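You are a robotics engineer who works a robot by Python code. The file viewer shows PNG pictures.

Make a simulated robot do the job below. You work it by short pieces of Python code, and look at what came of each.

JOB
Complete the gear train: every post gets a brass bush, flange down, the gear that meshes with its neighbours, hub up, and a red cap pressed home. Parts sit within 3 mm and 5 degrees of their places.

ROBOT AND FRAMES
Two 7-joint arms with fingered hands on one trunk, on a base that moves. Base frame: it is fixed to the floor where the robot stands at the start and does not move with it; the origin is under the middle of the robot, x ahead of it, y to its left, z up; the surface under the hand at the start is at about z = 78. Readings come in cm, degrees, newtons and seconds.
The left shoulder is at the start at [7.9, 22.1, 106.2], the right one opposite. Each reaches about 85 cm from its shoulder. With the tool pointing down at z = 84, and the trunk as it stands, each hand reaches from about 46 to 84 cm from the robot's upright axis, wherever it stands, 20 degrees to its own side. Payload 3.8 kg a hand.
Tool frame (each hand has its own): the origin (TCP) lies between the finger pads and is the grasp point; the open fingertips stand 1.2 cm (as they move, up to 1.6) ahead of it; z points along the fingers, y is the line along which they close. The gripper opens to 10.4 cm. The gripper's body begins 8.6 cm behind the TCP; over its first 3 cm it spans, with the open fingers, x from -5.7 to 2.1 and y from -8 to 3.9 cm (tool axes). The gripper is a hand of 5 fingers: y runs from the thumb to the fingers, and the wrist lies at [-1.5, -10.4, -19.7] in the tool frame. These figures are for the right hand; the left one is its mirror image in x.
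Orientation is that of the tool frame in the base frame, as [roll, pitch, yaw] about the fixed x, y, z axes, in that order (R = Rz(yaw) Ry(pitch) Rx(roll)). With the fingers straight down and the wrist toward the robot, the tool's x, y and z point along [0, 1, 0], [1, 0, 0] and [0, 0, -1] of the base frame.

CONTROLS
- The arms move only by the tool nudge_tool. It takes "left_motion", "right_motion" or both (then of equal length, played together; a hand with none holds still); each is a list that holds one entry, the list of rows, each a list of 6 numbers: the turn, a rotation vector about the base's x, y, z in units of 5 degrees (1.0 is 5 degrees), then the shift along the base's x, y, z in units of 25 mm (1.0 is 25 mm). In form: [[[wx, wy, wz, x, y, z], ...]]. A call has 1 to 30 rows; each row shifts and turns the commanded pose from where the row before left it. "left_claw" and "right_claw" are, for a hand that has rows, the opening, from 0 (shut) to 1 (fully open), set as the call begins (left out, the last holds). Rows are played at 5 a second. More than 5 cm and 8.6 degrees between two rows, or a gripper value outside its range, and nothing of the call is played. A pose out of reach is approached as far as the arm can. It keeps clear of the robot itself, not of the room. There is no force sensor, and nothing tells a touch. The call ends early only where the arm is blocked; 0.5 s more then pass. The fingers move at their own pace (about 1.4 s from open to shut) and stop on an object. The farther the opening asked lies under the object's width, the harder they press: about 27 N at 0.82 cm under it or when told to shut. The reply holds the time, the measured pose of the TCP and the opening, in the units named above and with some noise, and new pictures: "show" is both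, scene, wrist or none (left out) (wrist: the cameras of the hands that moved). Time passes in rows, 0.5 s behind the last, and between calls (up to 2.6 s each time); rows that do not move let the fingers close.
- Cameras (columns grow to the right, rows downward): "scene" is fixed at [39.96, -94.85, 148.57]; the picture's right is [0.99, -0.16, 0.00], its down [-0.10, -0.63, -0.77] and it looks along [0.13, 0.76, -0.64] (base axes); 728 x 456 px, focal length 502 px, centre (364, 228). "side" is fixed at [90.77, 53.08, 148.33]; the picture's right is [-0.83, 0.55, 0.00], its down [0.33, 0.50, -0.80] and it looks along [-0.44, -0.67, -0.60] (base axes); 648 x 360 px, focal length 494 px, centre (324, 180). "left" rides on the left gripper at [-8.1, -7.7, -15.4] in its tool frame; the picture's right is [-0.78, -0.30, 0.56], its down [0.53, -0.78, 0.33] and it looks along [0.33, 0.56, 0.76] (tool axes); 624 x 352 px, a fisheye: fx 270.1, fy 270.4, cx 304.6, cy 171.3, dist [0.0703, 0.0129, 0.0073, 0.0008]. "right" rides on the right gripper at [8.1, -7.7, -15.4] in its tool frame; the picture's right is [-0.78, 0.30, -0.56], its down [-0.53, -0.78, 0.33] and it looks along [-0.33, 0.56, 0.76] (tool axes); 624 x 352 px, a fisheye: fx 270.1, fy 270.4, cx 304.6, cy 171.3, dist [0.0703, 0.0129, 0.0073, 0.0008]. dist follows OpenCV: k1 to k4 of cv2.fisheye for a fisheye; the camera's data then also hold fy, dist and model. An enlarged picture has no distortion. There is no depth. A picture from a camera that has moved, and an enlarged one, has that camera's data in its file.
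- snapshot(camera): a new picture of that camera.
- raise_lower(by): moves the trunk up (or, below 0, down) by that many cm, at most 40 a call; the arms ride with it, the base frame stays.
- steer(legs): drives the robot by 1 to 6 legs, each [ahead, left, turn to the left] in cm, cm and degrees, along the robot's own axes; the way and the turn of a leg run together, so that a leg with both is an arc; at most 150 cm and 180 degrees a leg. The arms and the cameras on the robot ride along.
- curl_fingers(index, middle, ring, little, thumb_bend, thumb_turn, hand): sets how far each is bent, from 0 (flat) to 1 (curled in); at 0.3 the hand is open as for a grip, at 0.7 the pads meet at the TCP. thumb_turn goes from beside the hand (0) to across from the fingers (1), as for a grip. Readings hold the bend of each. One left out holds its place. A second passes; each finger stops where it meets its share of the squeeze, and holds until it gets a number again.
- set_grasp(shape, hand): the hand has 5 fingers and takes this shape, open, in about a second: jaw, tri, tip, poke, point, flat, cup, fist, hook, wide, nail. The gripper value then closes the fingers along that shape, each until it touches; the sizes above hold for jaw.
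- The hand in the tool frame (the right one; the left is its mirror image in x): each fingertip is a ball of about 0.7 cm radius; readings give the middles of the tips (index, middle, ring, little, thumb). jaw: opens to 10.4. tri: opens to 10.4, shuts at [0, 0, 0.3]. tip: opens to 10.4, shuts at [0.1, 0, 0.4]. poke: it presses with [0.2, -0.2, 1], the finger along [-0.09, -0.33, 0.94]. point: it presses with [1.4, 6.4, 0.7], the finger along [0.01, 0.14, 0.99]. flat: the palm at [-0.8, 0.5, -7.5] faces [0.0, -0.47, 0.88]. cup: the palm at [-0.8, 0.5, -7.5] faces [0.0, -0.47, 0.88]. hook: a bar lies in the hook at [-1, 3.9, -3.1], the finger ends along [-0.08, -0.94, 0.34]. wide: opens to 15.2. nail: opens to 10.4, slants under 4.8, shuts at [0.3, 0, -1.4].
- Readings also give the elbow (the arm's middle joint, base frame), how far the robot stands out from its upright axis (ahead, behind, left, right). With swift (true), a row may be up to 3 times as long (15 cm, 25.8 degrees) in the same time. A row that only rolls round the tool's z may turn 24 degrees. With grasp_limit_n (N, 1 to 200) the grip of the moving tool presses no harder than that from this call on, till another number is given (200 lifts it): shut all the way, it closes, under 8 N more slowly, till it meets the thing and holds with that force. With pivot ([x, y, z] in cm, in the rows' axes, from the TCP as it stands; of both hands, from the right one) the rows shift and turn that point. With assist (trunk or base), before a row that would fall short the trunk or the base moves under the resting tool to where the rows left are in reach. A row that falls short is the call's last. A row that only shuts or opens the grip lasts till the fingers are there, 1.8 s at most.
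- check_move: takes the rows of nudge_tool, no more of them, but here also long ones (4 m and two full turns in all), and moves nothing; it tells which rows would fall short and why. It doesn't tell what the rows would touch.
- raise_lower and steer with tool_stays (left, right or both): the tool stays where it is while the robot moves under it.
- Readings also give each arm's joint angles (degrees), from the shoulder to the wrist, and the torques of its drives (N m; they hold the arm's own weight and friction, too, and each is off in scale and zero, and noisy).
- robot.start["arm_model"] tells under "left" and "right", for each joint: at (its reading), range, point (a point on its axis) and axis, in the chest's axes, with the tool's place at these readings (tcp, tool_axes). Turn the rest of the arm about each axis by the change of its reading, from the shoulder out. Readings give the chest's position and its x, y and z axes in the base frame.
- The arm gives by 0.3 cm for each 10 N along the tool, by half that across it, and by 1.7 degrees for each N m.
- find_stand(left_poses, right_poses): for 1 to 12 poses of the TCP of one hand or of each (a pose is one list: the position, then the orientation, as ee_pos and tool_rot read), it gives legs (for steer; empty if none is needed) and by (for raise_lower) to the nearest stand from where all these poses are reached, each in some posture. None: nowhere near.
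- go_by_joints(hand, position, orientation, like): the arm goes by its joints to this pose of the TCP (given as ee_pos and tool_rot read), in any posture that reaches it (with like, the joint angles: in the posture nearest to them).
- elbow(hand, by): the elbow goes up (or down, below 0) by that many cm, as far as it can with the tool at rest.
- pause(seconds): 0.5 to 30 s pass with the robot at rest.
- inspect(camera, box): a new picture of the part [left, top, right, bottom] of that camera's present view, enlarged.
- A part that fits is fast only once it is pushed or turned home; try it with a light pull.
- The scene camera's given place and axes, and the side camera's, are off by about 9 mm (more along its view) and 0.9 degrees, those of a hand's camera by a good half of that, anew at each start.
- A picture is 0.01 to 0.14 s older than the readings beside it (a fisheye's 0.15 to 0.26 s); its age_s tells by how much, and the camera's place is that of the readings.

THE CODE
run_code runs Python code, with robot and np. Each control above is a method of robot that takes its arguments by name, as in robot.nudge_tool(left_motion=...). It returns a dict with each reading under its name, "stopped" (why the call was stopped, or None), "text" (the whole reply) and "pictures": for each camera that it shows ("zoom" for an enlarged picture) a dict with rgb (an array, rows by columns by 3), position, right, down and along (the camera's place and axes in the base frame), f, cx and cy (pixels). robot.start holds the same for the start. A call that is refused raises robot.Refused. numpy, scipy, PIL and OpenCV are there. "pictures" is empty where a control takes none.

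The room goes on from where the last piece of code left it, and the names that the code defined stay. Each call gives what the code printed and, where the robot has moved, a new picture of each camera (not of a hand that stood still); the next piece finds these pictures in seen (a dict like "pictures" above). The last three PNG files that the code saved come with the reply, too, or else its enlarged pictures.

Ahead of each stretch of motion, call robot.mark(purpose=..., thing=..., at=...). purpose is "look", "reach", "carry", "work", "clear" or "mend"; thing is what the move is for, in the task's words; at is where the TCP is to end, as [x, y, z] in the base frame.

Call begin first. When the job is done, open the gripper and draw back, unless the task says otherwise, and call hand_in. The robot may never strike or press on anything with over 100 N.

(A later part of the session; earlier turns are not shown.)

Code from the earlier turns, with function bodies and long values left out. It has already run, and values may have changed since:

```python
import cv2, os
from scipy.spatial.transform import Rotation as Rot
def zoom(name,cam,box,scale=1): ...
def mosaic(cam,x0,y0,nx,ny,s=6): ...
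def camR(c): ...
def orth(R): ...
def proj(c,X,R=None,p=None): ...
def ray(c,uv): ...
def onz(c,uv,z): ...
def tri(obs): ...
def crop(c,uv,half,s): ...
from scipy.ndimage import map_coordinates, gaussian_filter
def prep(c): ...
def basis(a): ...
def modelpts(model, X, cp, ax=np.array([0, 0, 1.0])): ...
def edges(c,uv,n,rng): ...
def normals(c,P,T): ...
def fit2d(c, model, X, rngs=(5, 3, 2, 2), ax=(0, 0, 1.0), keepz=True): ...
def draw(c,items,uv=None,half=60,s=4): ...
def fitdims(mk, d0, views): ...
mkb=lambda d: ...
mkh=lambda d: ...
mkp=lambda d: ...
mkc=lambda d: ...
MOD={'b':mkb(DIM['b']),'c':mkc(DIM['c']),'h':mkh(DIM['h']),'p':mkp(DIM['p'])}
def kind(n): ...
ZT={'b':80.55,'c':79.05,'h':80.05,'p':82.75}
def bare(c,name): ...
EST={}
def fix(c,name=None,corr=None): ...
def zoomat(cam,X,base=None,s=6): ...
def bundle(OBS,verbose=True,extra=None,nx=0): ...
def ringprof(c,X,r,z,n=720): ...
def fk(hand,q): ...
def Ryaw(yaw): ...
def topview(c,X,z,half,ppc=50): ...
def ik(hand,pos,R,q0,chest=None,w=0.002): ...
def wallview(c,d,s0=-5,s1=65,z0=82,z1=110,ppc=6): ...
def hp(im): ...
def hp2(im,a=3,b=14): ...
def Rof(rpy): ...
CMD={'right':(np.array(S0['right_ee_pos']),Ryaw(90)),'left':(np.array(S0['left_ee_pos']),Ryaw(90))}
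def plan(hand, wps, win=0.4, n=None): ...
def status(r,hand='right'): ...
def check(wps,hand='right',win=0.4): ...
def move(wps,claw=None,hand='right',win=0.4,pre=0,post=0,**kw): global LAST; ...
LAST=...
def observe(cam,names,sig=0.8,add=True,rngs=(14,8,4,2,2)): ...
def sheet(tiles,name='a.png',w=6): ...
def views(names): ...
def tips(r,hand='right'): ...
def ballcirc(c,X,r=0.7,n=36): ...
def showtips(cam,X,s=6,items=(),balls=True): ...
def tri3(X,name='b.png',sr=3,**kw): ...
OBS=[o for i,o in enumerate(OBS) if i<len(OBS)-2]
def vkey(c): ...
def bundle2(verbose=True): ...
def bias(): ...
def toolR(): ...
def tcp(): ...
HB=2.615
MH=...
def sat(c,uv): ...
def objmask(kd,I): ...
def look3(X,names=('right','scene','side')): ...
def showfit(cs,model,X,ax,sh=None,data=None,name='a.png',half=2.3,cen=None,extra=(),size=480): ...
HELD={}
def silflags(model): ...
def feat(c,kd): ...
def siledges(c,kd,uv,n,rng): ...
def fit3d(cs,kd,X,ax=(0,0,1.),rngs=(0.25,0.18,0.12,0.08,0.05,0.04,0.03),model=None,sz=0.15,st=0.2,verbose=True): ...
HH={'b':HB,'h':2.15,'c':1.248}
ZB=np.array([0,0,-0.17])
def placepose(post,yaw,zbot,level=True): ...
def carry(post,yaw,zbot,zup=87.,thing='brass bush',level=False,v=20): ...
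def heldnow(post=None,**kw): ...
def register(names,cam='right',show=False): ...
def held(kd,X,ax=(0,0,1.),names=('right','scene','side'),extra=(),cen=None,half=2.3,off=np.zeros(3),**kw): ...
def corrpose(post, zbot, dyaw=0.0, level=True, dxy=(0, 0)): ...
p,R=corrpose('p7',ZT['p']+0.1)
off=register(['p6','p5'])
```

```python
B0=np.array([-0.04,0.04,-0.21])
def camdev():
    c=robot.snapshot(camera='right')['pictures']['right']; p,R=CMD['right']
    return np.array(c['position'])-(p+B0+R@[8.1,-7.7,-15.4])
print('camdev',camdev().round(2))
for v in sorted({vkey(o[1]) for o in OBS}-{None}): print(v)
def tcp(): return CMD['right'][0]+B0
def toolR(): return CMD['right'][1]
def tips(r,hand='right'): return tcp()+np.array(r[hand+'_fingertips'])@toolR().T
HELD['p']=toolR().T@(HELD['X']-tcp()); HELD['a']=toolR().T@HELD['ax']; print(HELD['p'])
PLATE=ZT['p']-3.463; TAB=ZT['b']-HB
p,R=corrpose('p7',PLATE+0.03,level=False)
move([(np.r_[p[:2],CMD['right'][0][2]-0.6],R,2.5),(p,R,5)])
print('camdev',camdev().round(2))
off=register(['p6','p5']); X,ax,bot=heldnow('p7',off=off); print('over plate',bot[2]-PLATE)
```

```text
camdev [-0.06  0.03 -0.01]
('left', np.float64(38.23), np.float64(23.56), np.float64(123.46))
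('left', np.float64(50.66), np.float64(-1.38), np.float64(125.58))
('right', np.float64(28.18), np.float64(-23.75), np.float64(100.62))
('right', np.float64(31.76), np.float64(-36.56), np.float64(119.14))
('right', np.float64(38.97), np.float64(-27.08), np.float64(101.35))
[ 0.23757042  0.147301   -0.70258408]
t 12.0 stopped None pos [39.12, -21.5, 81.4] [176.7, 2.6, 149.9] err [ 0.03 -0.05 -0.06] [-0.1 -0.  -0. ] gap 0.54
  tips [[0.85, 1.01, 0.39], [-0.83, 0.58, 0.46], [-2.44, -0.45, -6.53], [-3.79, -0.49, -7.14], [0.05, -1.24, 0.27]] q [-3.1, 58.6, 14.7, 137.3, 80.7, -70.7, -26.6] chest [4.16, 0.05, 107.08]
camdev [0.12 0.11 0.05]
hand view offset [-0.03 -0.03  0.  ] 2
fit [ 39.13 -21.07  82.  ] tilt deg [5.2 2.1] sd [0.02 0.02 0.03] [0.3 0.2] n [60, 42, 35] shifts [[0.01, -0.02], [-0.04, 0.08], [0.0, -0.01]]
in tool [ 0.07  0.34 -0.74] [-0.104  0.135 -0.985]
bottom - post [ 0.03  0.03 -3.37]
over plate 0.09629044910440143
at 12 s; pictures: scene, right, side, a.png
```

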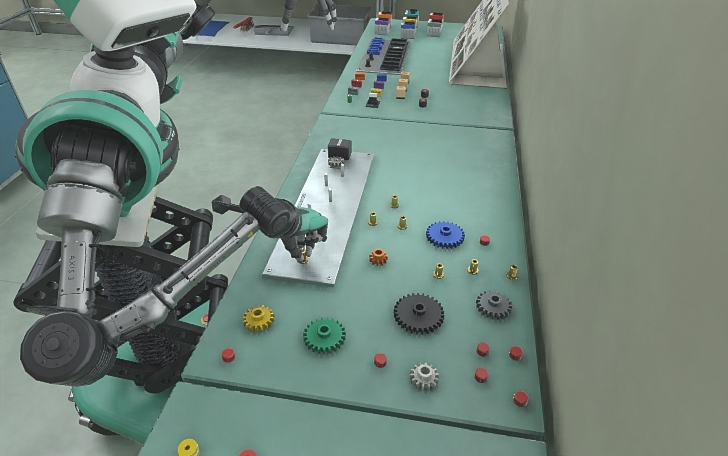

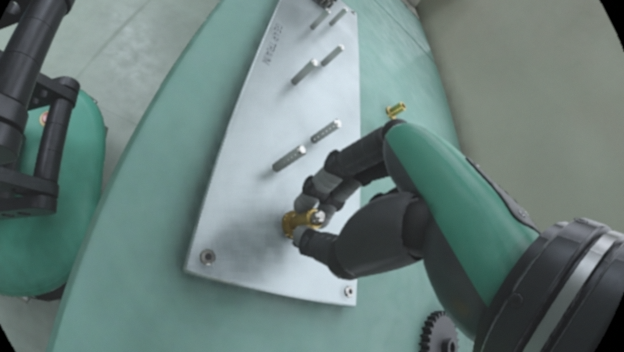

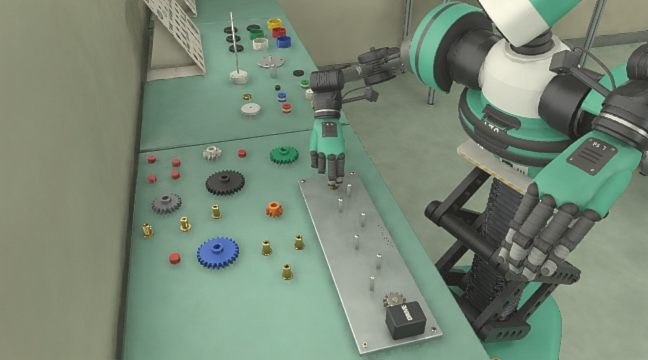

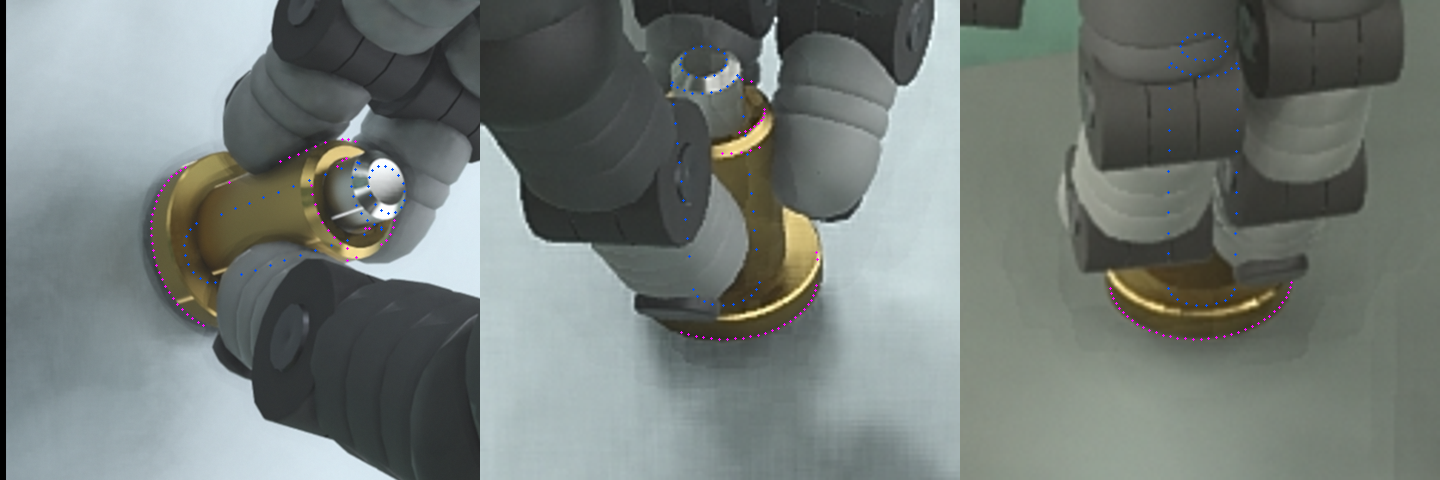

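```python
ZB=B0
GZ={'b':1.65+0.33}
def pickpose(n,yaw):
    R=Ryaw(yaw); return np.r_[EST[n][:2],TAB+GZ[kind(n)]]-R@[0.1,0.05,0],R
def goto_pick(n,yaw,claw,thing,zup=85.5,release=None,v=21,hover=0.):
    p,R=pickpose(n,yaw); p0,R0=CMD['right']
    if release:
        robot.mark(purpose='clear',thing=release,at=[float(p0[0]),float(p0[1]),zup]); move([],claw=claw,pre=1)
    robot.mark(purpose='reach',thing=thing,at=p.tolist())
    d=(p-p0)*[1,1,0]; u=d/np.linalg.norm(d)
    return move([(np.r_[p0[:2],zup-0.7],R0,14),(np.r_[p0[:2],zup]+1.5*u,R0,v),(np.r_[p[:2],zup-0.5]-1.0*u-B0*[1,1,0],R,v),(np.r_[p[:2],max(zup-2.0,p[2]+hover+0.5)]-B0,R,12),(p-B0+[0,0,hover],R,9)],claw=claw)
def grip(n,force):
    move([],claw=0,pre=1,grasp_limit_n=force)
    kd=kind(n); HELD.update(kd=kd,p=toolR().T@(EST[n]-tcp()),a=np.array([0,0,-1.]))
goto_pick('b6',150,0.28,'brass bush',release='brass bush')
grip('b6',10)
X,ax=held('b',EST['b6']); os.replace('a.png','c.png')
assert 0.3<LAST['right_finger_gap']<1.4
carry('p6',150,ZT['p']+0.5)
off=register(['p5','p4']); X,ax,bot=heldnow('p6',off=off)
```

```text
t 13.7 stopped None pos [39.13, -21.43, 81.35] [176.7, 2.6, 150.0] err [ 0.04  0.02 -0.11] [-0.1 -0.   0.1] gap 2.84
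  tips [[0.92, 2.28, 0.43], [-0.72, 2.02, 0.43], [-2.58, -0.69, -5.54], [-3.74, -0.77, -6.33], [0.01, -2.3, 0.33]] q [-3.0, 58.7, 14.7, 137.2, 80.7, -70.6, -26.7] chest [4.19, 0.03, 107.08]
t 16.5 stopped None pos [55.28, -10.06, 80.09] [179.9, 0.2, 150.2] err [ 0.02  0.07 -0.18] [-0.  -0.2  0.2] gap 2.84
  tips [[0.92, 2.28, 0.43], [-0.72, 2.02, 0.43], [-2.51, -0.7, -5.47], [-3.56, -0.79, -6.19], [0.01, -2.3, 0.33]] q [55.1, 36.2, -36.8, 101.6, 66.3, -77.1, -19.5] chest [4.18, 0.04, 107.13]
t 17.8 stopped None pos [55.29, -10.07, 80.1] [179.9, 0.2, 150.2] err [ 0.03  0.06 -0.17] [-0.  -0.2  0.2] gap 0.75
  tips [[0.95, 0.72, 0.47], [-0.92, 0.75, 0.33], [-2.48, -0.7, -5.69], [-3.63, -0.76, -6.31], [-0.1, -1.3, 0.24]] q [55.2, 36.2, -36.8, 101.6, 66.3, -77.1, -19.5] chest [4.19, 0.03, 107.12]
fit [ 55.16 -10.2   80.73] tilt deg [-0.2 -1.2] sd [0.02 0.02 0.03] [0.2 0.2] n [104, 81, 41] shifts [[0.01, 0.03], [-0.01, -0.1], [0.04, 0.08]]
in tool [-0.01 -0.13 -0.67] [-0.008 -0.019 -1.   ]
t 20.3 stopped None pos [38.31, -16.58, 85.26] [179.9, 0.0, 150.1] err [ 0.08 -0.06 -0.15] [ 0.1 -0.   0.1] gap 0.64
  tips [[0.85, 0.73, 0.43], [-0.92, 0.75, 0.33], [-2.51, -0.48, -6.57], [-3.73, -0.6, -7.07], [0.01, -1.27, 0.19]] q [21.6, 65.5, -5.5, 140.2, 81.9, -73.5, -9.4] chest [4.17, 0.03, 107.15]
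hand view offset [0.12 0.07 0.  ] 1
fit [ 38.35 -16.53  85.81] tilt deg [2.3 2.7] sd [0.02 0.02 0.03] [0.2 0.2] n [89, 95, 35] shifts [[-0.0, 0.01], [0.01, -0.01], [0.0, 0.07]]
in tool [-0.23  0.15 -0.61] [-0.011  0.06  -0.998]
bottom - post [ 0.1  -0.12  0.44]
at 20 s; pictures: scene, right, side, c.png, a.png
```

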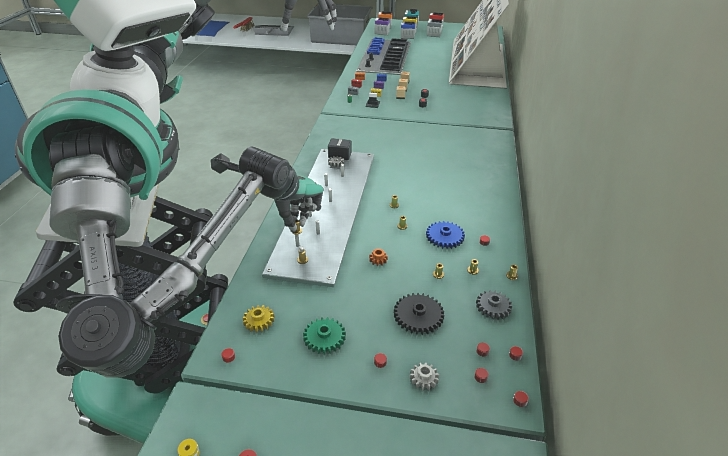

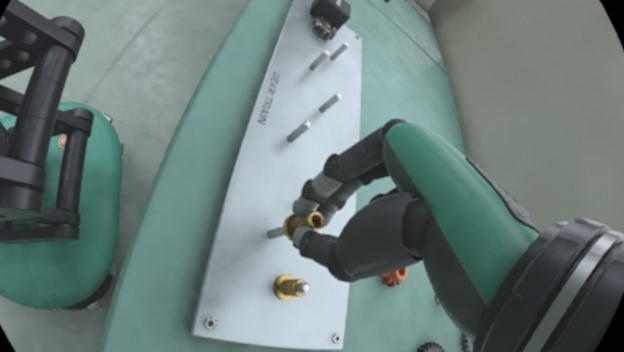

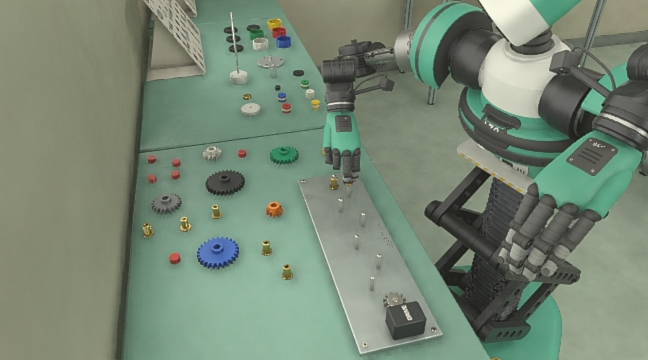

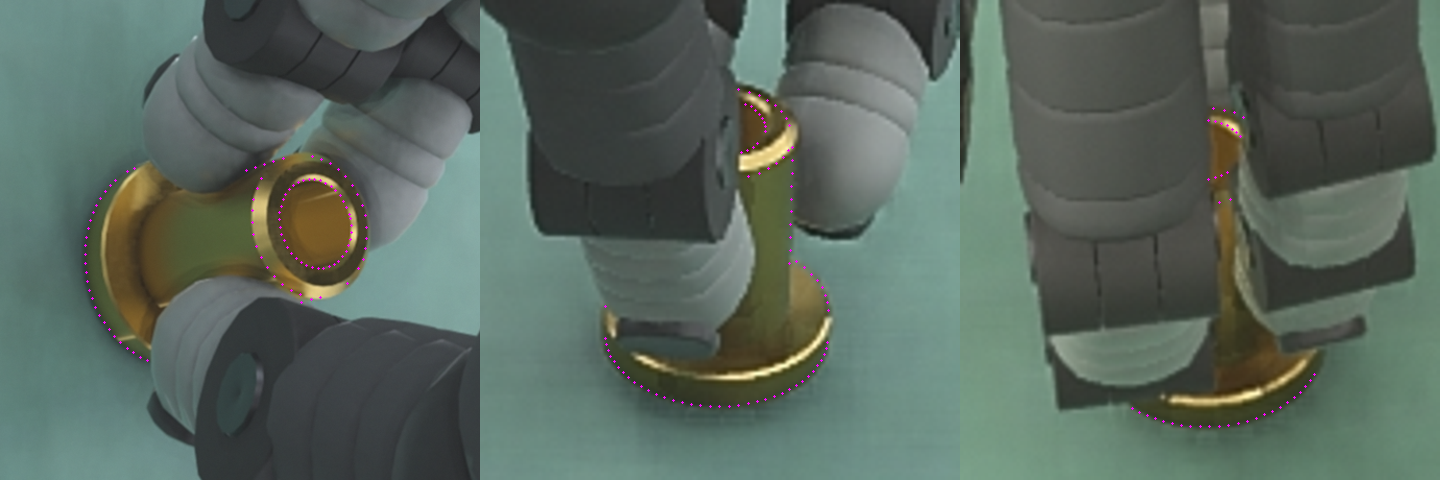

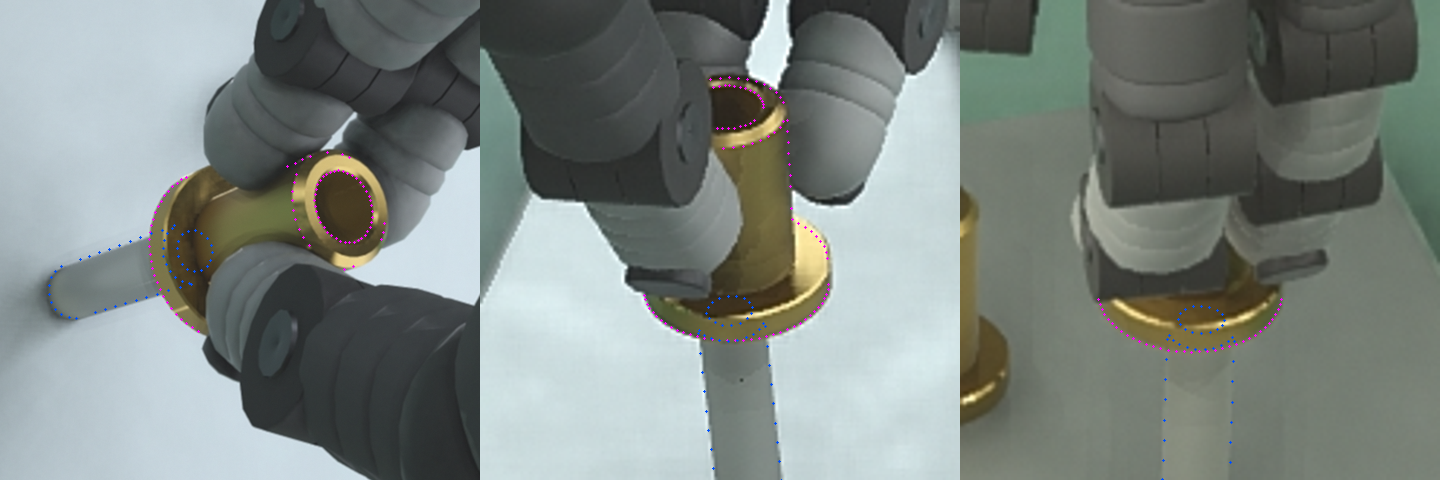

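```python
def insert(post,zbot,thing,dyaw=0.,dxy=(0,0)):
    p,R=corrpose(post,zbot,dyaw,dxy=dxy); z0=ZT['p']-zbot; z1=max(CMD['right'][0][2]-p[2]-0.1,z0+0.3)
    robot.mark(purpose='carry',thing=thing,at=(p+B0).tolist())
    move([(p+[0,0,z1],R,2,12),(p+[0,0,z0+0.1],R,1.0),(p+[0,0,z0-0.6],R,2.5),(p,R,5)])
MB2=[m for m in MH['b'] if m[0]=='l' or m[1]>1]
def seatb(post,name='c.png'):
    X=np.r_[EST[post][:2],PLATE+HB]; cs=look3(X-[0,0,1.3]); X2,ax,sh,data=fit3d(cs,'b',X,model=MB2,st=0.01,sz=0.3)
    showfit(cs,MB2,X2,ax,sh,data,name=name,size=360); print('seat',(X2-X).round(2),'camdev',camdev().round(2))
    return np.abs(X2-X).max()<0.25 and min(d[2].sum() for d in data[:2])>15
insert('p6',PLATE+0.03,'brass bush')
ok=seatb('p6'); print(ok)
def bushcycle(n,yaw,post,yaw2,reg,claw=0.28):
    goto_pick(n,yaw,claw,'brass bush',release='brass bush')
    grip(n,10)
    X,ax=held('b',EST[n]); os.replace('a.png','b.png')
    assert 0.3<LAST['right_finger_gap']<1.4
    HELD['p']=np.array([0,0.15,HELD['p'][2]]); HELD['a']=np.array([-0.02,0.06,-0.998])
    carry(post,yaw2,ZT['p']+0.55,level=True)
    off=register(reg); return heldnow(post,off=off)
if ok: bushcycle('b5',135,'p5',135,['p4','p3'])
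```

```text
t 22.3 stopped None pos [38.03, -16.48, 81.4] [176.4, 0.7, 150.1] err [-0.02  0.01 -0.14] [ 0.1 -0.1  0.1] gap 0.62
  tips [[0.83, 0.54, 0.42], [-1.0, 0.88, 0.52], [-2.51, -0.48, -6.57], [-3.73, -0.6, -7.07], [-0.06, -1.27, 0.22]] q [6.4, 64.0, 0.2, 140.8, 76.6, -65.3, -15.1] chest [4.19, 0.01, 107.15]
fit [ 38.15 -16.48  81.93] tilt deg [-0.2 -0.4] sd [0.03 0.02 0.03] [0.4 0.3] n [32, 42, 35] shifts [[0.01, -0.01], [-0.02, 0.03], [-0.01, -0.01]]
seat [0.02 0.05 0.01] camdev [ 0.06 -0.03 -0.03]
True
t 24.0 stopped None pos [37.92, -16.37, 81.34] [176.4, 0.7, 150.1] err [-0.13  0.12 -0.2 ] [ 0.1 -0.1  0.1] gap 3.09
  tips [[0.94, 2.1, 0.4], [-0.87, 2.09, 0.34], [-2.42, -0.73, -5.71], [-3.6, -0.84, -6.24], [-0.03, -2.32, 0.33]] q [6.4, 64.0, 0.2, 140.9, 76.6, -65.3, -15.0] chest [4.16, 0.03, 107.16]
t 26.8 stopped None pos [61.37, -12.49, 80.13] [-179.7, 0.1, 135.0] err [-0.09 -0.06 -0.14] [-0.3  0.1 -0. ] gap 3.09
  tips [[0.94, 2.1, 0.4], [-0.87, 2.09, 0.34], [-2.44, -0.72, -5.49], [-3.68, -0.77, -6.17], [-0.03, -2.32, 0.33]] q [59.7, 32.6, -37.1, 91.2, 58.4, -74.7, -10.8] chest [4.17, 0.03, 107.16]
t 28.3 stopped None pos [61.48, -12.45, 80.08] [-179.7, 0.1, 135.0] err [ 0.02 -0.02 -0.19] [-0.3  0.1 -0. ] gap 0.24
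  tips [[0.75, 0.26, 0.42], [-0.93, 0.97, 0.37], [-2.51, -0.74, -5.55], [-3.68, -0.77, -6.17], [-0.12, -1.43, 0.26]] q [59.7, 32.5, -37.1, 91.2, 58.4, -74.6, -10.8] chest [4.18, 0.03, 107.15]
fit [ 61.48 -12.5   80.72] tilt deg [ 0.9 -0.1] sd [0.02 0.02 0.03] [0.2 0.2] n [90, 95, 60] shifts [[-0.0, 0.0], [0.02, 0.01], [0.0, 0.05]]
in tool [-0.11 -0.03 -0.67] [-0.012  0.01  -1.   ]
Traceback (most recent call last):
  File "code28", line 21, in <module>
    if ok: bushcycle('b5',135,'p5',135,['p4','p3'])
           ~~~~~~~~~^^^^^^^^^^^^^^^^^^^^^^^^^^^^^^^
  File "code28", line 17, in bushcycle
    assert 0.3<LAST['right_finger_gap']<1.4
           ^^^^^^^^^^^^^^^^^^^^^^^^^^^^^^^^
AssertionError
at 28 s; pictures: scene, right, side, c.png, b.png
```

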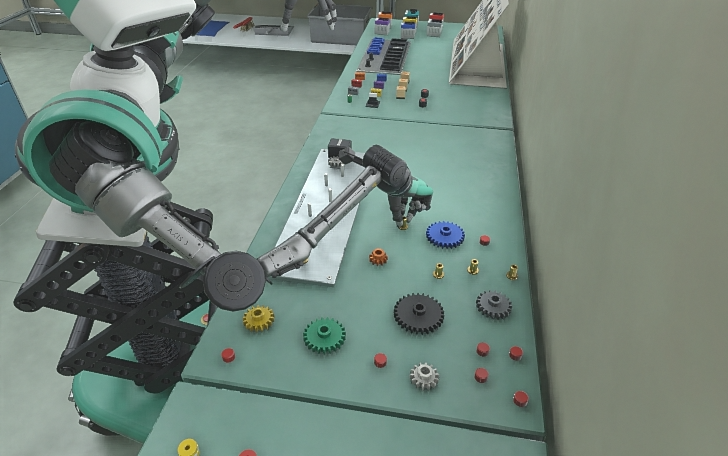

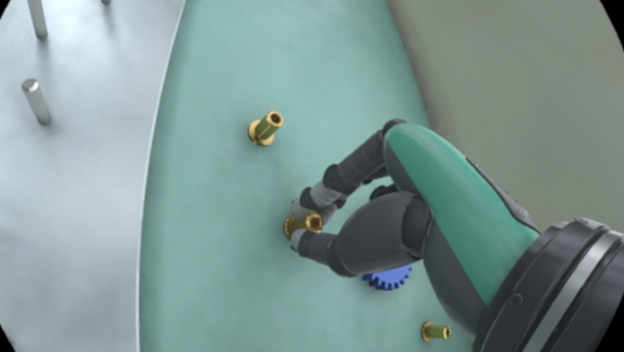

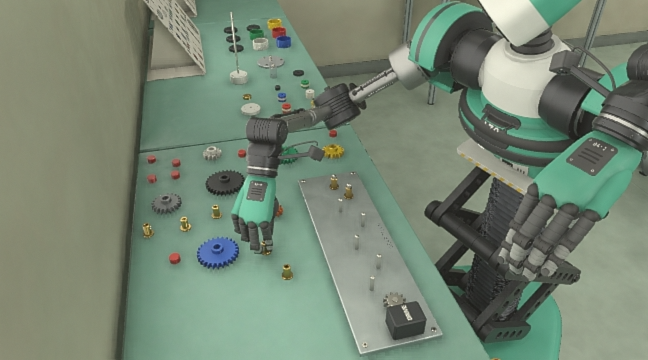

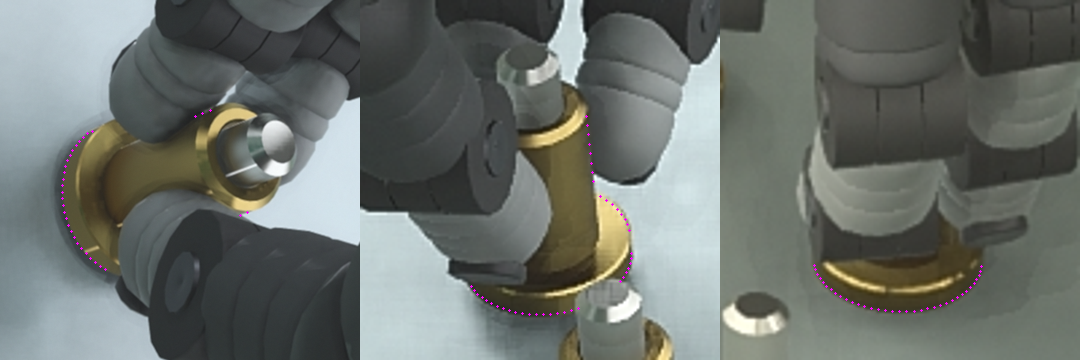

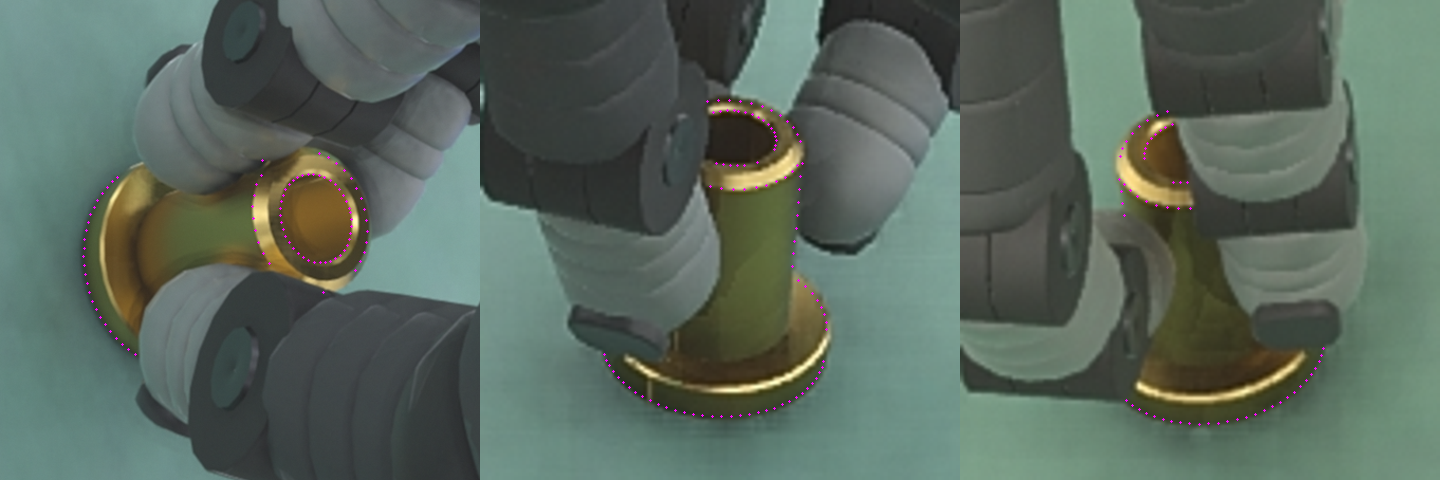

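```python
HELD['p']=np.array([-0.15,0.1,HELD['p'][2]]); HELD['a']=np.array([-0.02,0.05,-0.998])
carry('p5',135,ZT['p']+0.55,level=True)
off=register(['p4','p3']); X,ax,bot=heldnow('p5',off=off)
```

```text
t 30.7 stopped None pos [42.52, -13.24, 85.36] [177.2, 1.2, 134.8] err [-0.05 -0.   -0.1 ] [-0.1  0.  -0.2] gap 0.43
  tips [[0.83, 0.34, 0.4], [-0.93, 0.97, 0.37], [-2.52, -0.47, -6.47], [-3.72, -0.67, -7.14], [0.02, -1.12, 0.26]] q [35.1, 56.1, -20.8, 139.2, 62.0, -76.9, 10.9] chest [4.18, 0.04, 107.15]
hand view offset [-0.11 -0.07  0.  ] 2
fit [ 42.77 -13.22  85.98] tilt deg [ 1.3 -1.8] sd [0.02 0.02 0.02] [0.2 0.2] n [82, 113, 57] shifts [[0.02, -0.01], [-0.05, 0.08], [0.02, 0.04]]
in tool [-0.17  0.06 -0.72] [-0.058  0.044 -0.997]
bottom - post [0.04 0.11 0.6 ]
at 31 s; pictures: scene, right, side, a.png
```

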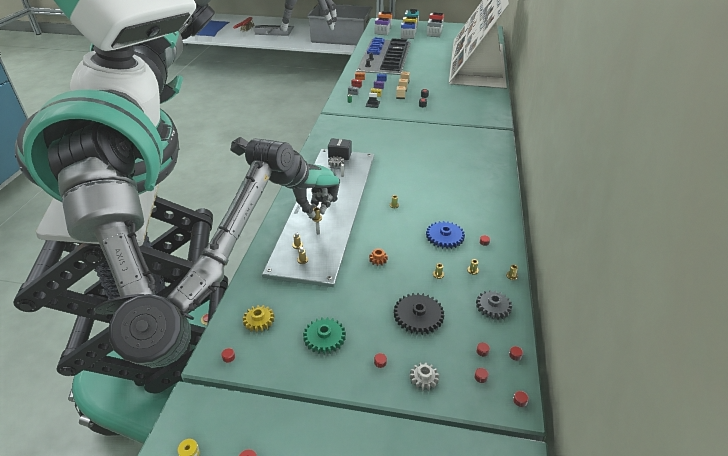

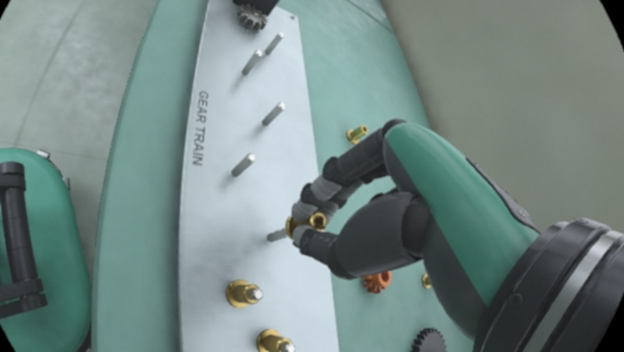

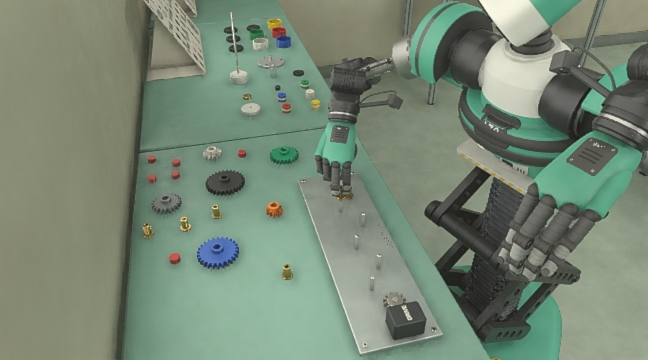

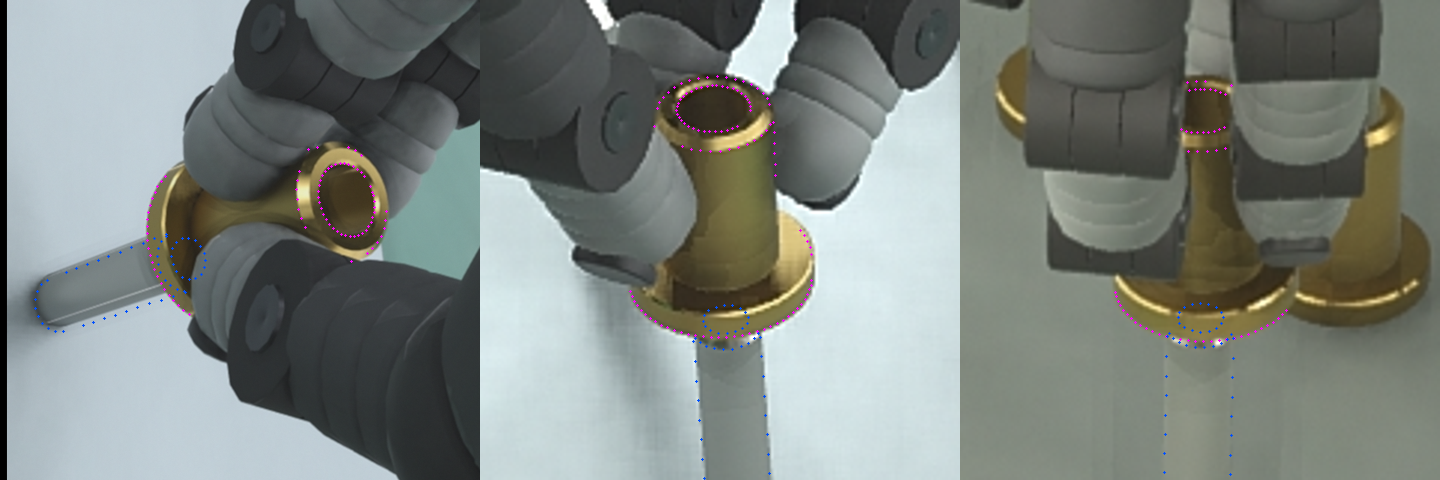

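```python
def pickpose(n,yaw):
    R=Ryaw(yaw); return np.r_[EST[n][:2],TAB+GZ[kind(n)]]-R@[0.06,0.0,0],R
def bushcycle(n,yaw,post,yaw2,reg,claw=0.28):
    goto_pick(n,yaw,claw,'brass bush',release='brass bush')
    grip(n,9)
    X,ax=held('b',EST[n]); os.replace('a.png','b.png')
    t=np.array(LAST['right_fingertips']); assert np.linalg.norm(HELD['p'][:2])<0.4 and t[[0,1],1].mean()-t[4,1]>1.7
    HELD['p']=np.array([HELD['p'][0]-0.05,0.1,HELD['p'][2]]); HELD['a']=np.array([-0.03,0.05,-0.998])
    carry(post,yaw2,ZT['p']+0.55,level=True)
    off=register(reg); return heldnow(post,off=off)
insert('p5',PLATE+0.03,'brass bush')
if seatb('p5'): bushcycle('b7',125,'p4',125,['p3','p2'])
```

```text
t 33.1 stopped None pos [42.58, -13.36, 81.24] [177.6, 3.2, 134.8] err [ 0.09 -0.07 -0.18] [ 0.   0.2 -0.2] gap 0.3
  tips [[0.91, 0.49, 0.36], [-0.8, 1.06, 0.36], [-2.52, -0.47, -6.47], [-3.72, -0.67, -7.14], [0.02, -1.12, 0.26]] q [29.6, 57.0, -23.9, 139.1, 54.5, -71.7, 9.8] chest [4.19, 0.04, 107.16]
fit [ 42.68 -13.29  81.93] tilt deg [-0.4 -0.2] sd [0.03 0.02 0.03] [0.4 0.4] n [25, 53, 36] shifts [[0.01, 0.0], [-0.02, 0.0], [0.03, 0.03]]
seat [ 0.01 -0.04  0.02] camdev [ 0.11 -0.    0.2 ]
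t 34.8 stopped None pos [42.58, -13.35, 81.2] [177.6, 3.2, 134.8] err [ 0.09 -0.06 -0.22] [ 0.   0.2 -0.2] gap 3.1
  tips [[0.94, 2.13, 0.34], [-0.78, 2.19, 0.4], [-2.47, -0.59, -5.57], [-3.72, -0.83, -6.33], [0.03, -2.37, 0.29]] q [29.6, 56.9, -24.0, 139.0, 54.5, -71.7, 9.7] chest [4.17, 0.03, 107.16]
t 37.4 stopped None pos [61.25, -4.49, 80.09] [-179.9, 0.0, 124.9] err [-0.01  0.02 -0.18] [-0.1  0.1 -0.1] gap 3.1
  tips [[0.94, 2.13, 0.34], [-0.78, 2.19, 0.4], [-2.51, -0.71, -5.62], [-3.6, -0.84, -6.19], [0.03, -2.37, 0.29]] q [61.3, 23.1, -42.9, 92.6, 43.1, -76.2, 8.9] chest [4.17, 0.04, 107.16]
t 38.9 stopped None pos [61.29, -4.5, 80.07] [-179.9, 0.0, 124.9] err [ 0.03  0.01 -0.2 ] [-0.1  0.1 -0.1] gap 0.89
  tips [[0.87, 0.76, 0.39], [-0.78, 1.09, 0.46], [-2.51, -0.71, -5.62], [-3.6, -0.84, -6.19], [0.03, -1.54, 0.3]] q [61.3, 23.1, -42.9, 92.6, 43.1, -76.2, 8.9] chest [4.18, 0.04, 107.15]
fit [61.12 -4.58 80.75] tilt deg [ 0.5 -0.3] sd [0.02 0.02 0.03] [0.2 0.2] n [104, 126, 23] shifts [[0.02, 0.02], [-0.04, -0.03], [0.02, 0.12]]
in tool [-0.04 -0.15 -0.69] [-0.009  0.005 -1.   ]
t 41.6 stopped None pos [41.34, -6.74, 85.31] [177.3, 1.4, 124.9] err [-0.05  0.14 -0.13] [ 0.2  0.3 -0.1] gap 0.56
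  tips [[0.92, 0.48, 0.31], [-0.92, 0.94, 0.39], [-2.52, -0.38, -6.61], [-3.78, -0.52, -7.08], [0.07, -1.25, 0.29]] q [44.9, 41.7, -36.9, 142.0, 41.8, -90.7, 30.2] chest [4.18, 0.04, 107.14]
hand view offset [ 0.13 -0.06  0.  ] 2
fit [41.46 -7.02 85.88] tilt deg [ 1.7 -1.8] sd [0.02 0.02 0.03] [0.2 0.2] n [82, 114, 76] shifts [[-0.01, 0.01], [0.02, -0.02], [-0.02, 0.06]]
in tool [-0.35  0.1  -0.64] [-0.072  0.057 -0.996]
bottom - post [-0.06 -0.08  0.51]
at 42 s; pictures: scene, right, side, c.png, b.png, a.png
```

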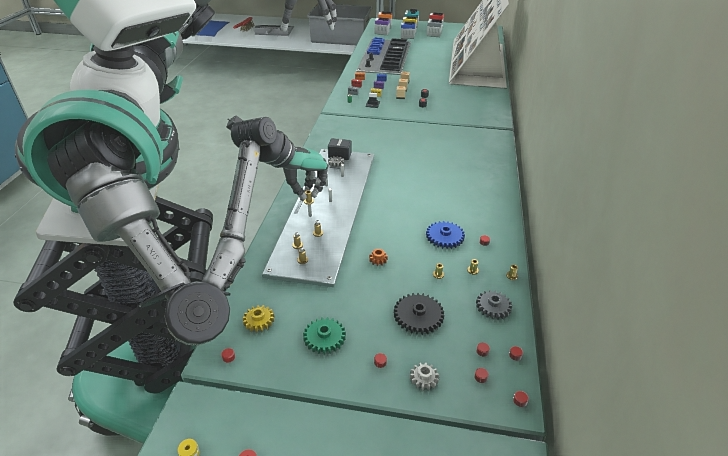

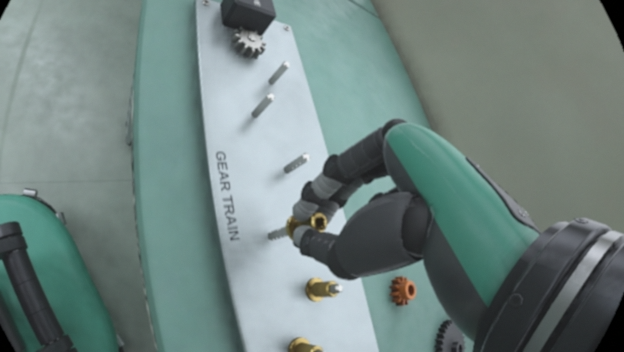

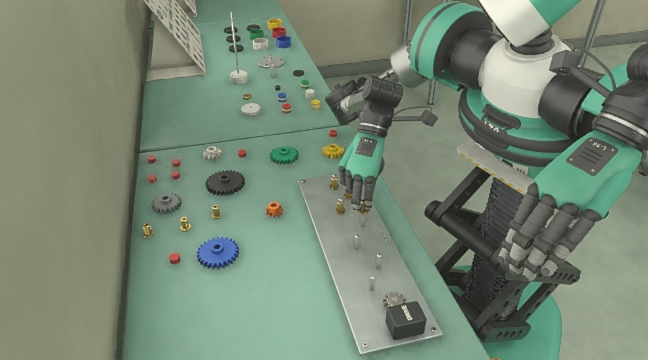

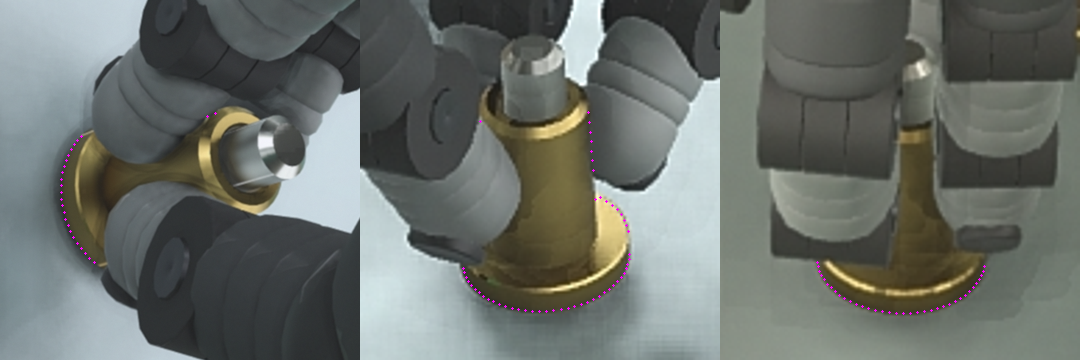

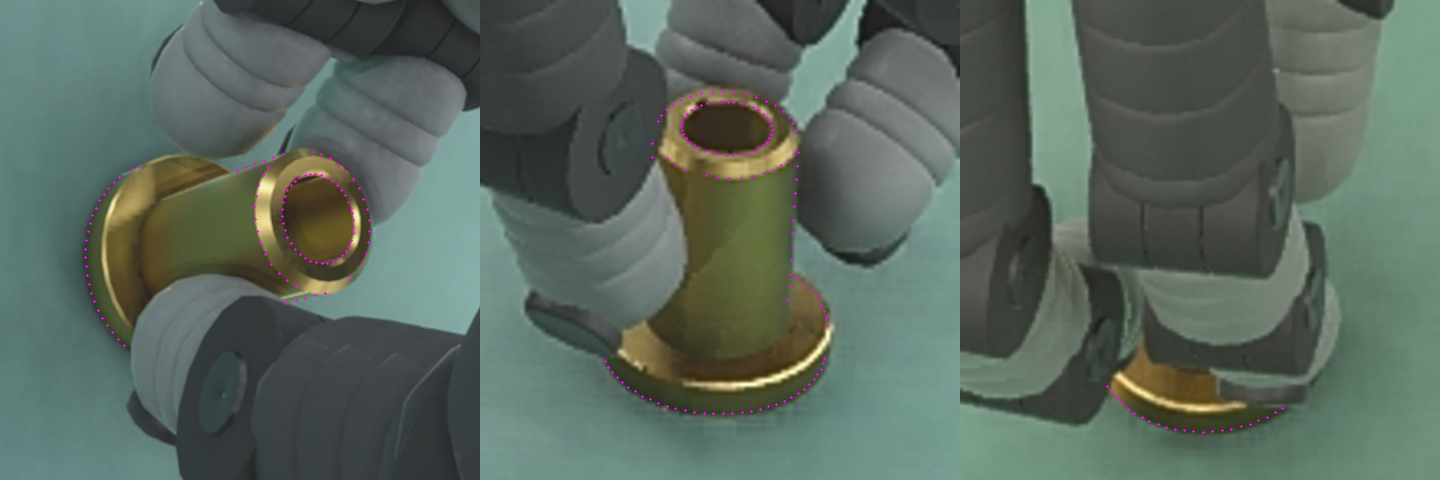

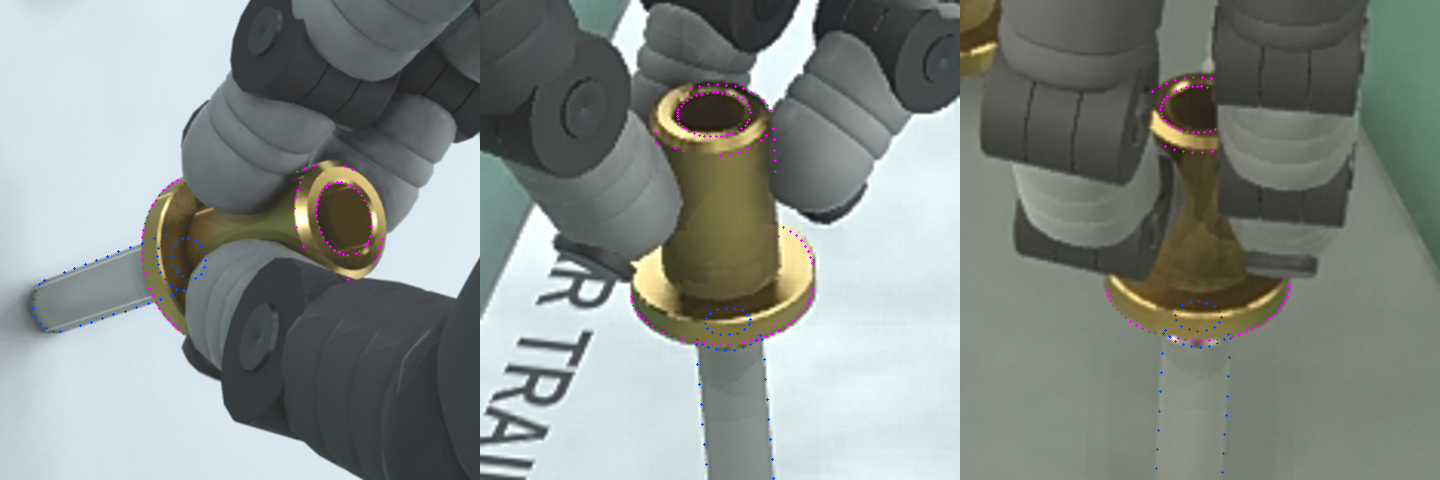

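```python
def status(r,hand='right'):
    p,R=CMD[hand]; e=np.array(r[hand+'_ee_pos'])-p-B0; er=np.degrees(Rot.from_matrix(Rof(r[hand+'_tool_rot'])@R.T).as_rotvec())
    t=np.array(r[hand+'_fingertips'])[[0,1,4]]
    print('t',r['time'],r['stopped'],'pos',r[hand+'_ee_pos'],'err',e.round(2),er.round(1),'tips',t.tolist(),'q',np.round(r[hand+'_joint angles']).astype(int).tolist(),'elb',np.round(r[hand+'_elbow']).astype(int).tolist())
def grip(n,force):
    move([],claw=0,pre=2,grasp_limit_n=force)
    kd=kind(n); HELD.update(kd=kd,p=toolR().T@(EST[n]-tcp()),a=np.array([0,0,-1.]))
insert('p4',PLATE+0.03,'brass bush')
if seatb('p4'): bushcycle('b2',105,'p3',105,['p2','p1'])
os.remove('b.png')
```

```text
t 43.9 None pos [41.42, -6.73, 81.41] err [ 0.07 -0.02  0.12] [ 0.1 -0.1 -0.2] tips [[0.92, 0.48, 0.31], [-0.92, 0.94, 0.39], [0.07, -1.25, 0.29]] q [40, 44, -42, 142, 33, -85, 30] elb [20, -41, 87]
fit [41.47 -6.87 81.88] tilt deg [-0.2  0.1] sd [0.03 0.02 0.03] [0.4 0.3] n [31, 52, 35] shifts [[0.0, 0.01], [0.01, -0.02], [0.01, 0.02]]
seat [ 0.03 -0.01 -0.03] camdev [-0.03  0.04  0.01]
t 45.6 None pos [41.43, -6.74, 81.39] err [ 0.08 -0.03  0.1 ] [ 0.1 -0.1 -0.2] tips [[0.89, 2.09, 0.43], [-0.94, 2.25, 0.41], [0.01, -2.23, 0.34]] q [40, 44, -42, 142, 33, -85, 30] elb [20, -41, 87]
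t 49.0 None pos [65.34, -28.08, 80.1] err [0.1  0.17 0.04] [-0.1 -0.  -0. ] tips [[0.89, 2.09, 0.43], [-0.94, 2.25, 0.41], [0.01, -2.23, 0.34]] q [56, 42, -28, 87, 50, -72, 4] elb [25, -40, 91]
t 50.9 None pos [65.35, -28.09, 80.13] err [0.11 0.16 0.07] [-0.1 -0.  -0. ] tips [[0.83, 0.69, 0.39], [-0.93, 0.98, 0.45], [0.11, -1.12, 0.35]] q [56, 42, -28, 87, 50, -72, 4] elb [25, -40, 91]
fit [ 65.41 -28.18  80.75] tilt deg [ 2.5 -0.1] sd [0.02 0.02 0.03] [0.2 0.2] n [91, 110, 88] shifts [[-0.0, 0.01], [0.02, -0.0], [-0.01, 0.06]]
in tool [ 0.02  0.18 -0.69] [-0.013  0.042 -0.999]
t 54.2 None pos [46.47, -2.22, 85.28] err [ 0.   -0.1   0.05] [0.3 0.1 0.2] tips [[0.87, 0.73, 0.29], [-0.89, 1.06, 0.39], [0.11, -1.12, 0.35]] q [56, 26, -49, 129, 24, -102, 47] elb [27, -33, 87]
hand view offset [0. 0. 0.] 0
fit [46.66 -2.07 85.96] tilt deg [-0.6 -1.4] sd [0.02 0.02 0.02] [0.2 0.2] n [91, 103, 38] shifts [[0.04, -0.04], [-0.12, 0.12], [0.06, 0.03]]
in tool [-0.03  0.23 -0.72] [-0.05   0.033 -0.998]
bottom - post [0.16 0.1  0.59]
at 54 s; pictures: scene, right, side, c.png, a.png
```

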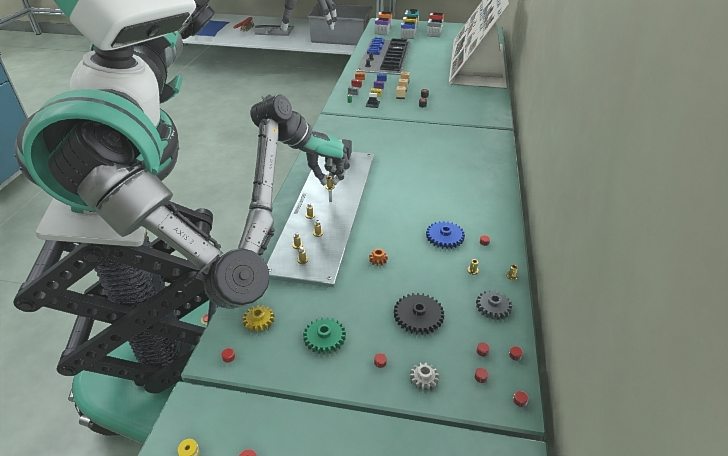

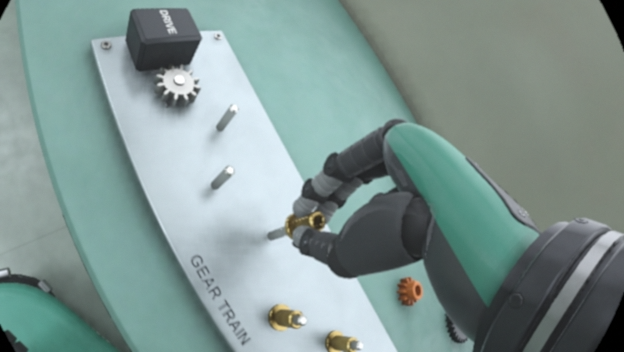

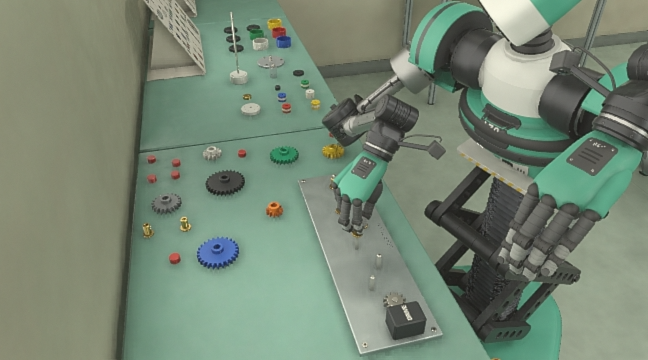

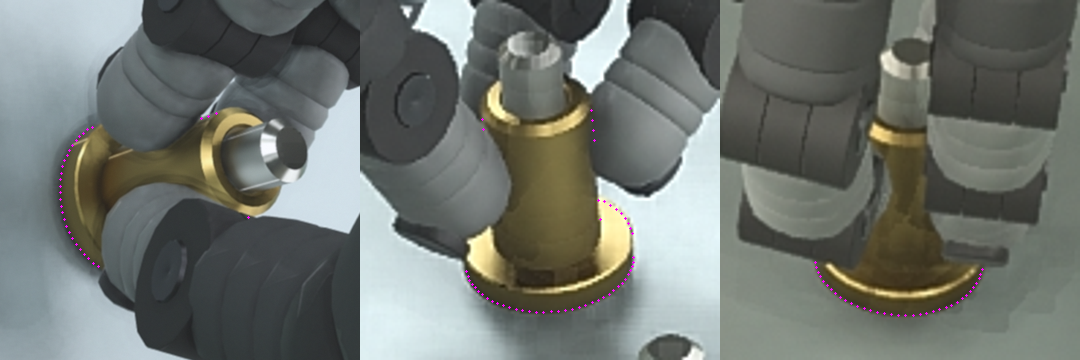

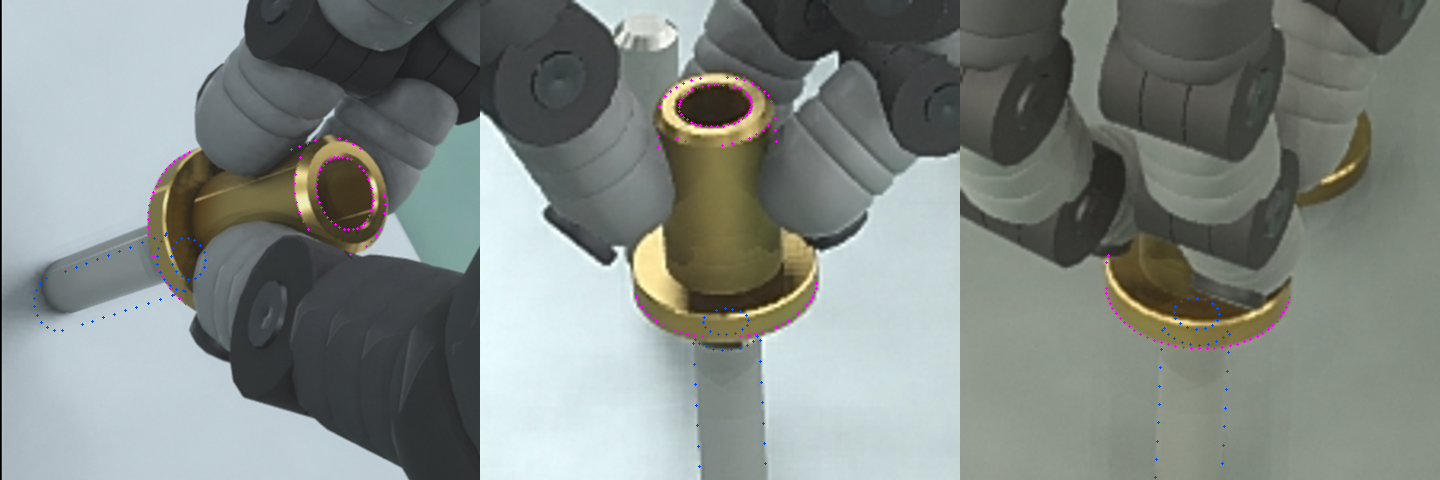

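```python
r=robot.elbow(hand='right',by=10); LAST=r; status(r)
MPOST=[('l',0.395,-1.6,-3.2,14),('c',0.395,-3.463,-80,80,16)]
def score2d(c,model,X,span=0.35):
    # coarse search for the shift that puts the model on the strongest edges
    g=prep(c); P,T=modelpts(model,X,c['position']); uv,n=normals(c,P,T); ppc=np.linalg.norm(proj(c,X+0.5*c['right'])[0]-proj(c,X)[0])*2
    a=np.arange(-span*ppc,span*ppc+1,1.5); S=np.stack(np.meshgrid(a,a),-1).reshape(-1,1,2); pts=uv[None]+S
    f=lambda q:np.stack([map_coordinates(ch,[q[...,1]-.5,q[...,0]-.5],order=1,mode='nearest') for ch in g],-1)
    sc=np.sqrt(np.linalg.norm(f(pts+1.5*n)-f(pts-1.5*n),axis=-1)).mean(1); return onz(c,proj(c,X)[0]+S[sc.argmax(),0],X[2])
def register(names,own=None,cam='right',show=True):
    base=robot.snapshot(camera=cam)['pictures'][cam]; D=[]
    for n,model,X0 in [(n,MOD[kind(n)],EST[n]) if isinstance(n,str) else n for n in names]+([(own,MPOST,EST[own])] if own else []):
        c=zoomat(cam,X0-[0,0,1.5],base)
        if c is None: continue
        X,u,e,ok=fit2d(c,model,score2d(c,model,X0),(4,3,2,2))
        if ok>0.75 and e<0.7: D.append(X-X0)
        if show: print('  ',n,(X-X0).round(2),round(e,2),round(ok,2))
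    d=np.mean(D,0) if D else np.zeros(3); print('hand view offset',d.round(2),len(D)); return d
off=register(['p2','p1'],'p3'); X,ax,bot=heldnow('p3',off=off)
for n in ('yellow','c7','green'):
    c=zoomat('scene',EST[n]); X,u,e,ok=fit2d(c,MOD[kind(n)],EST[n]); print(n,(X-EST[n]).round(2),e,ok)
```

```text
t 55.4 None pos [46.45, -2.23, 85.29] err [-0.02 -0.11  0.06] [0.2 0.1 0.1] tips [[0.91, 0.7, 0.41], [-0.89, 1.06, 0.39], [0.06, -1.15, 0.28]] q [79, 37, -70, 129, 39, -92, 65] elb [31, -38, 96]
   p2 [ 0.25 -0.02  0.  ] 0.45 0.96
   p1 [ 0.26 -0.01  0.  ] 0.35 0.98
   p3 [ 0.2  -0.01  0.  ] 0.41 1.0
hand view offset [ 0.24 -0.01  0.  ] 3
fit [46.52 -2.08 85.85] tilt deg [0.7 1.3] sd [0.02 0.02 0.03] [0.2 0.2] n [87, 110, 38] shifts [[-0.02, 0.01], [0.0, -0.02], [-0.07, 0.03]]
in tool [-0.07  0.32 -0.6 ] [-0.011  0.068 -0.998]
bottom - post [-0.04 -0.03  0.47]
yellow [-0.  0.  0.] 0.25872368671373297 0.9696969696969697
c7 [-0.  0.  0.] 0.09740085143366156 1.0
green [-0.01 -0.02  0.  ] 0.3065356253051851 0.9545454545454546
at 55 s; pictures: scene, side, a.png
```

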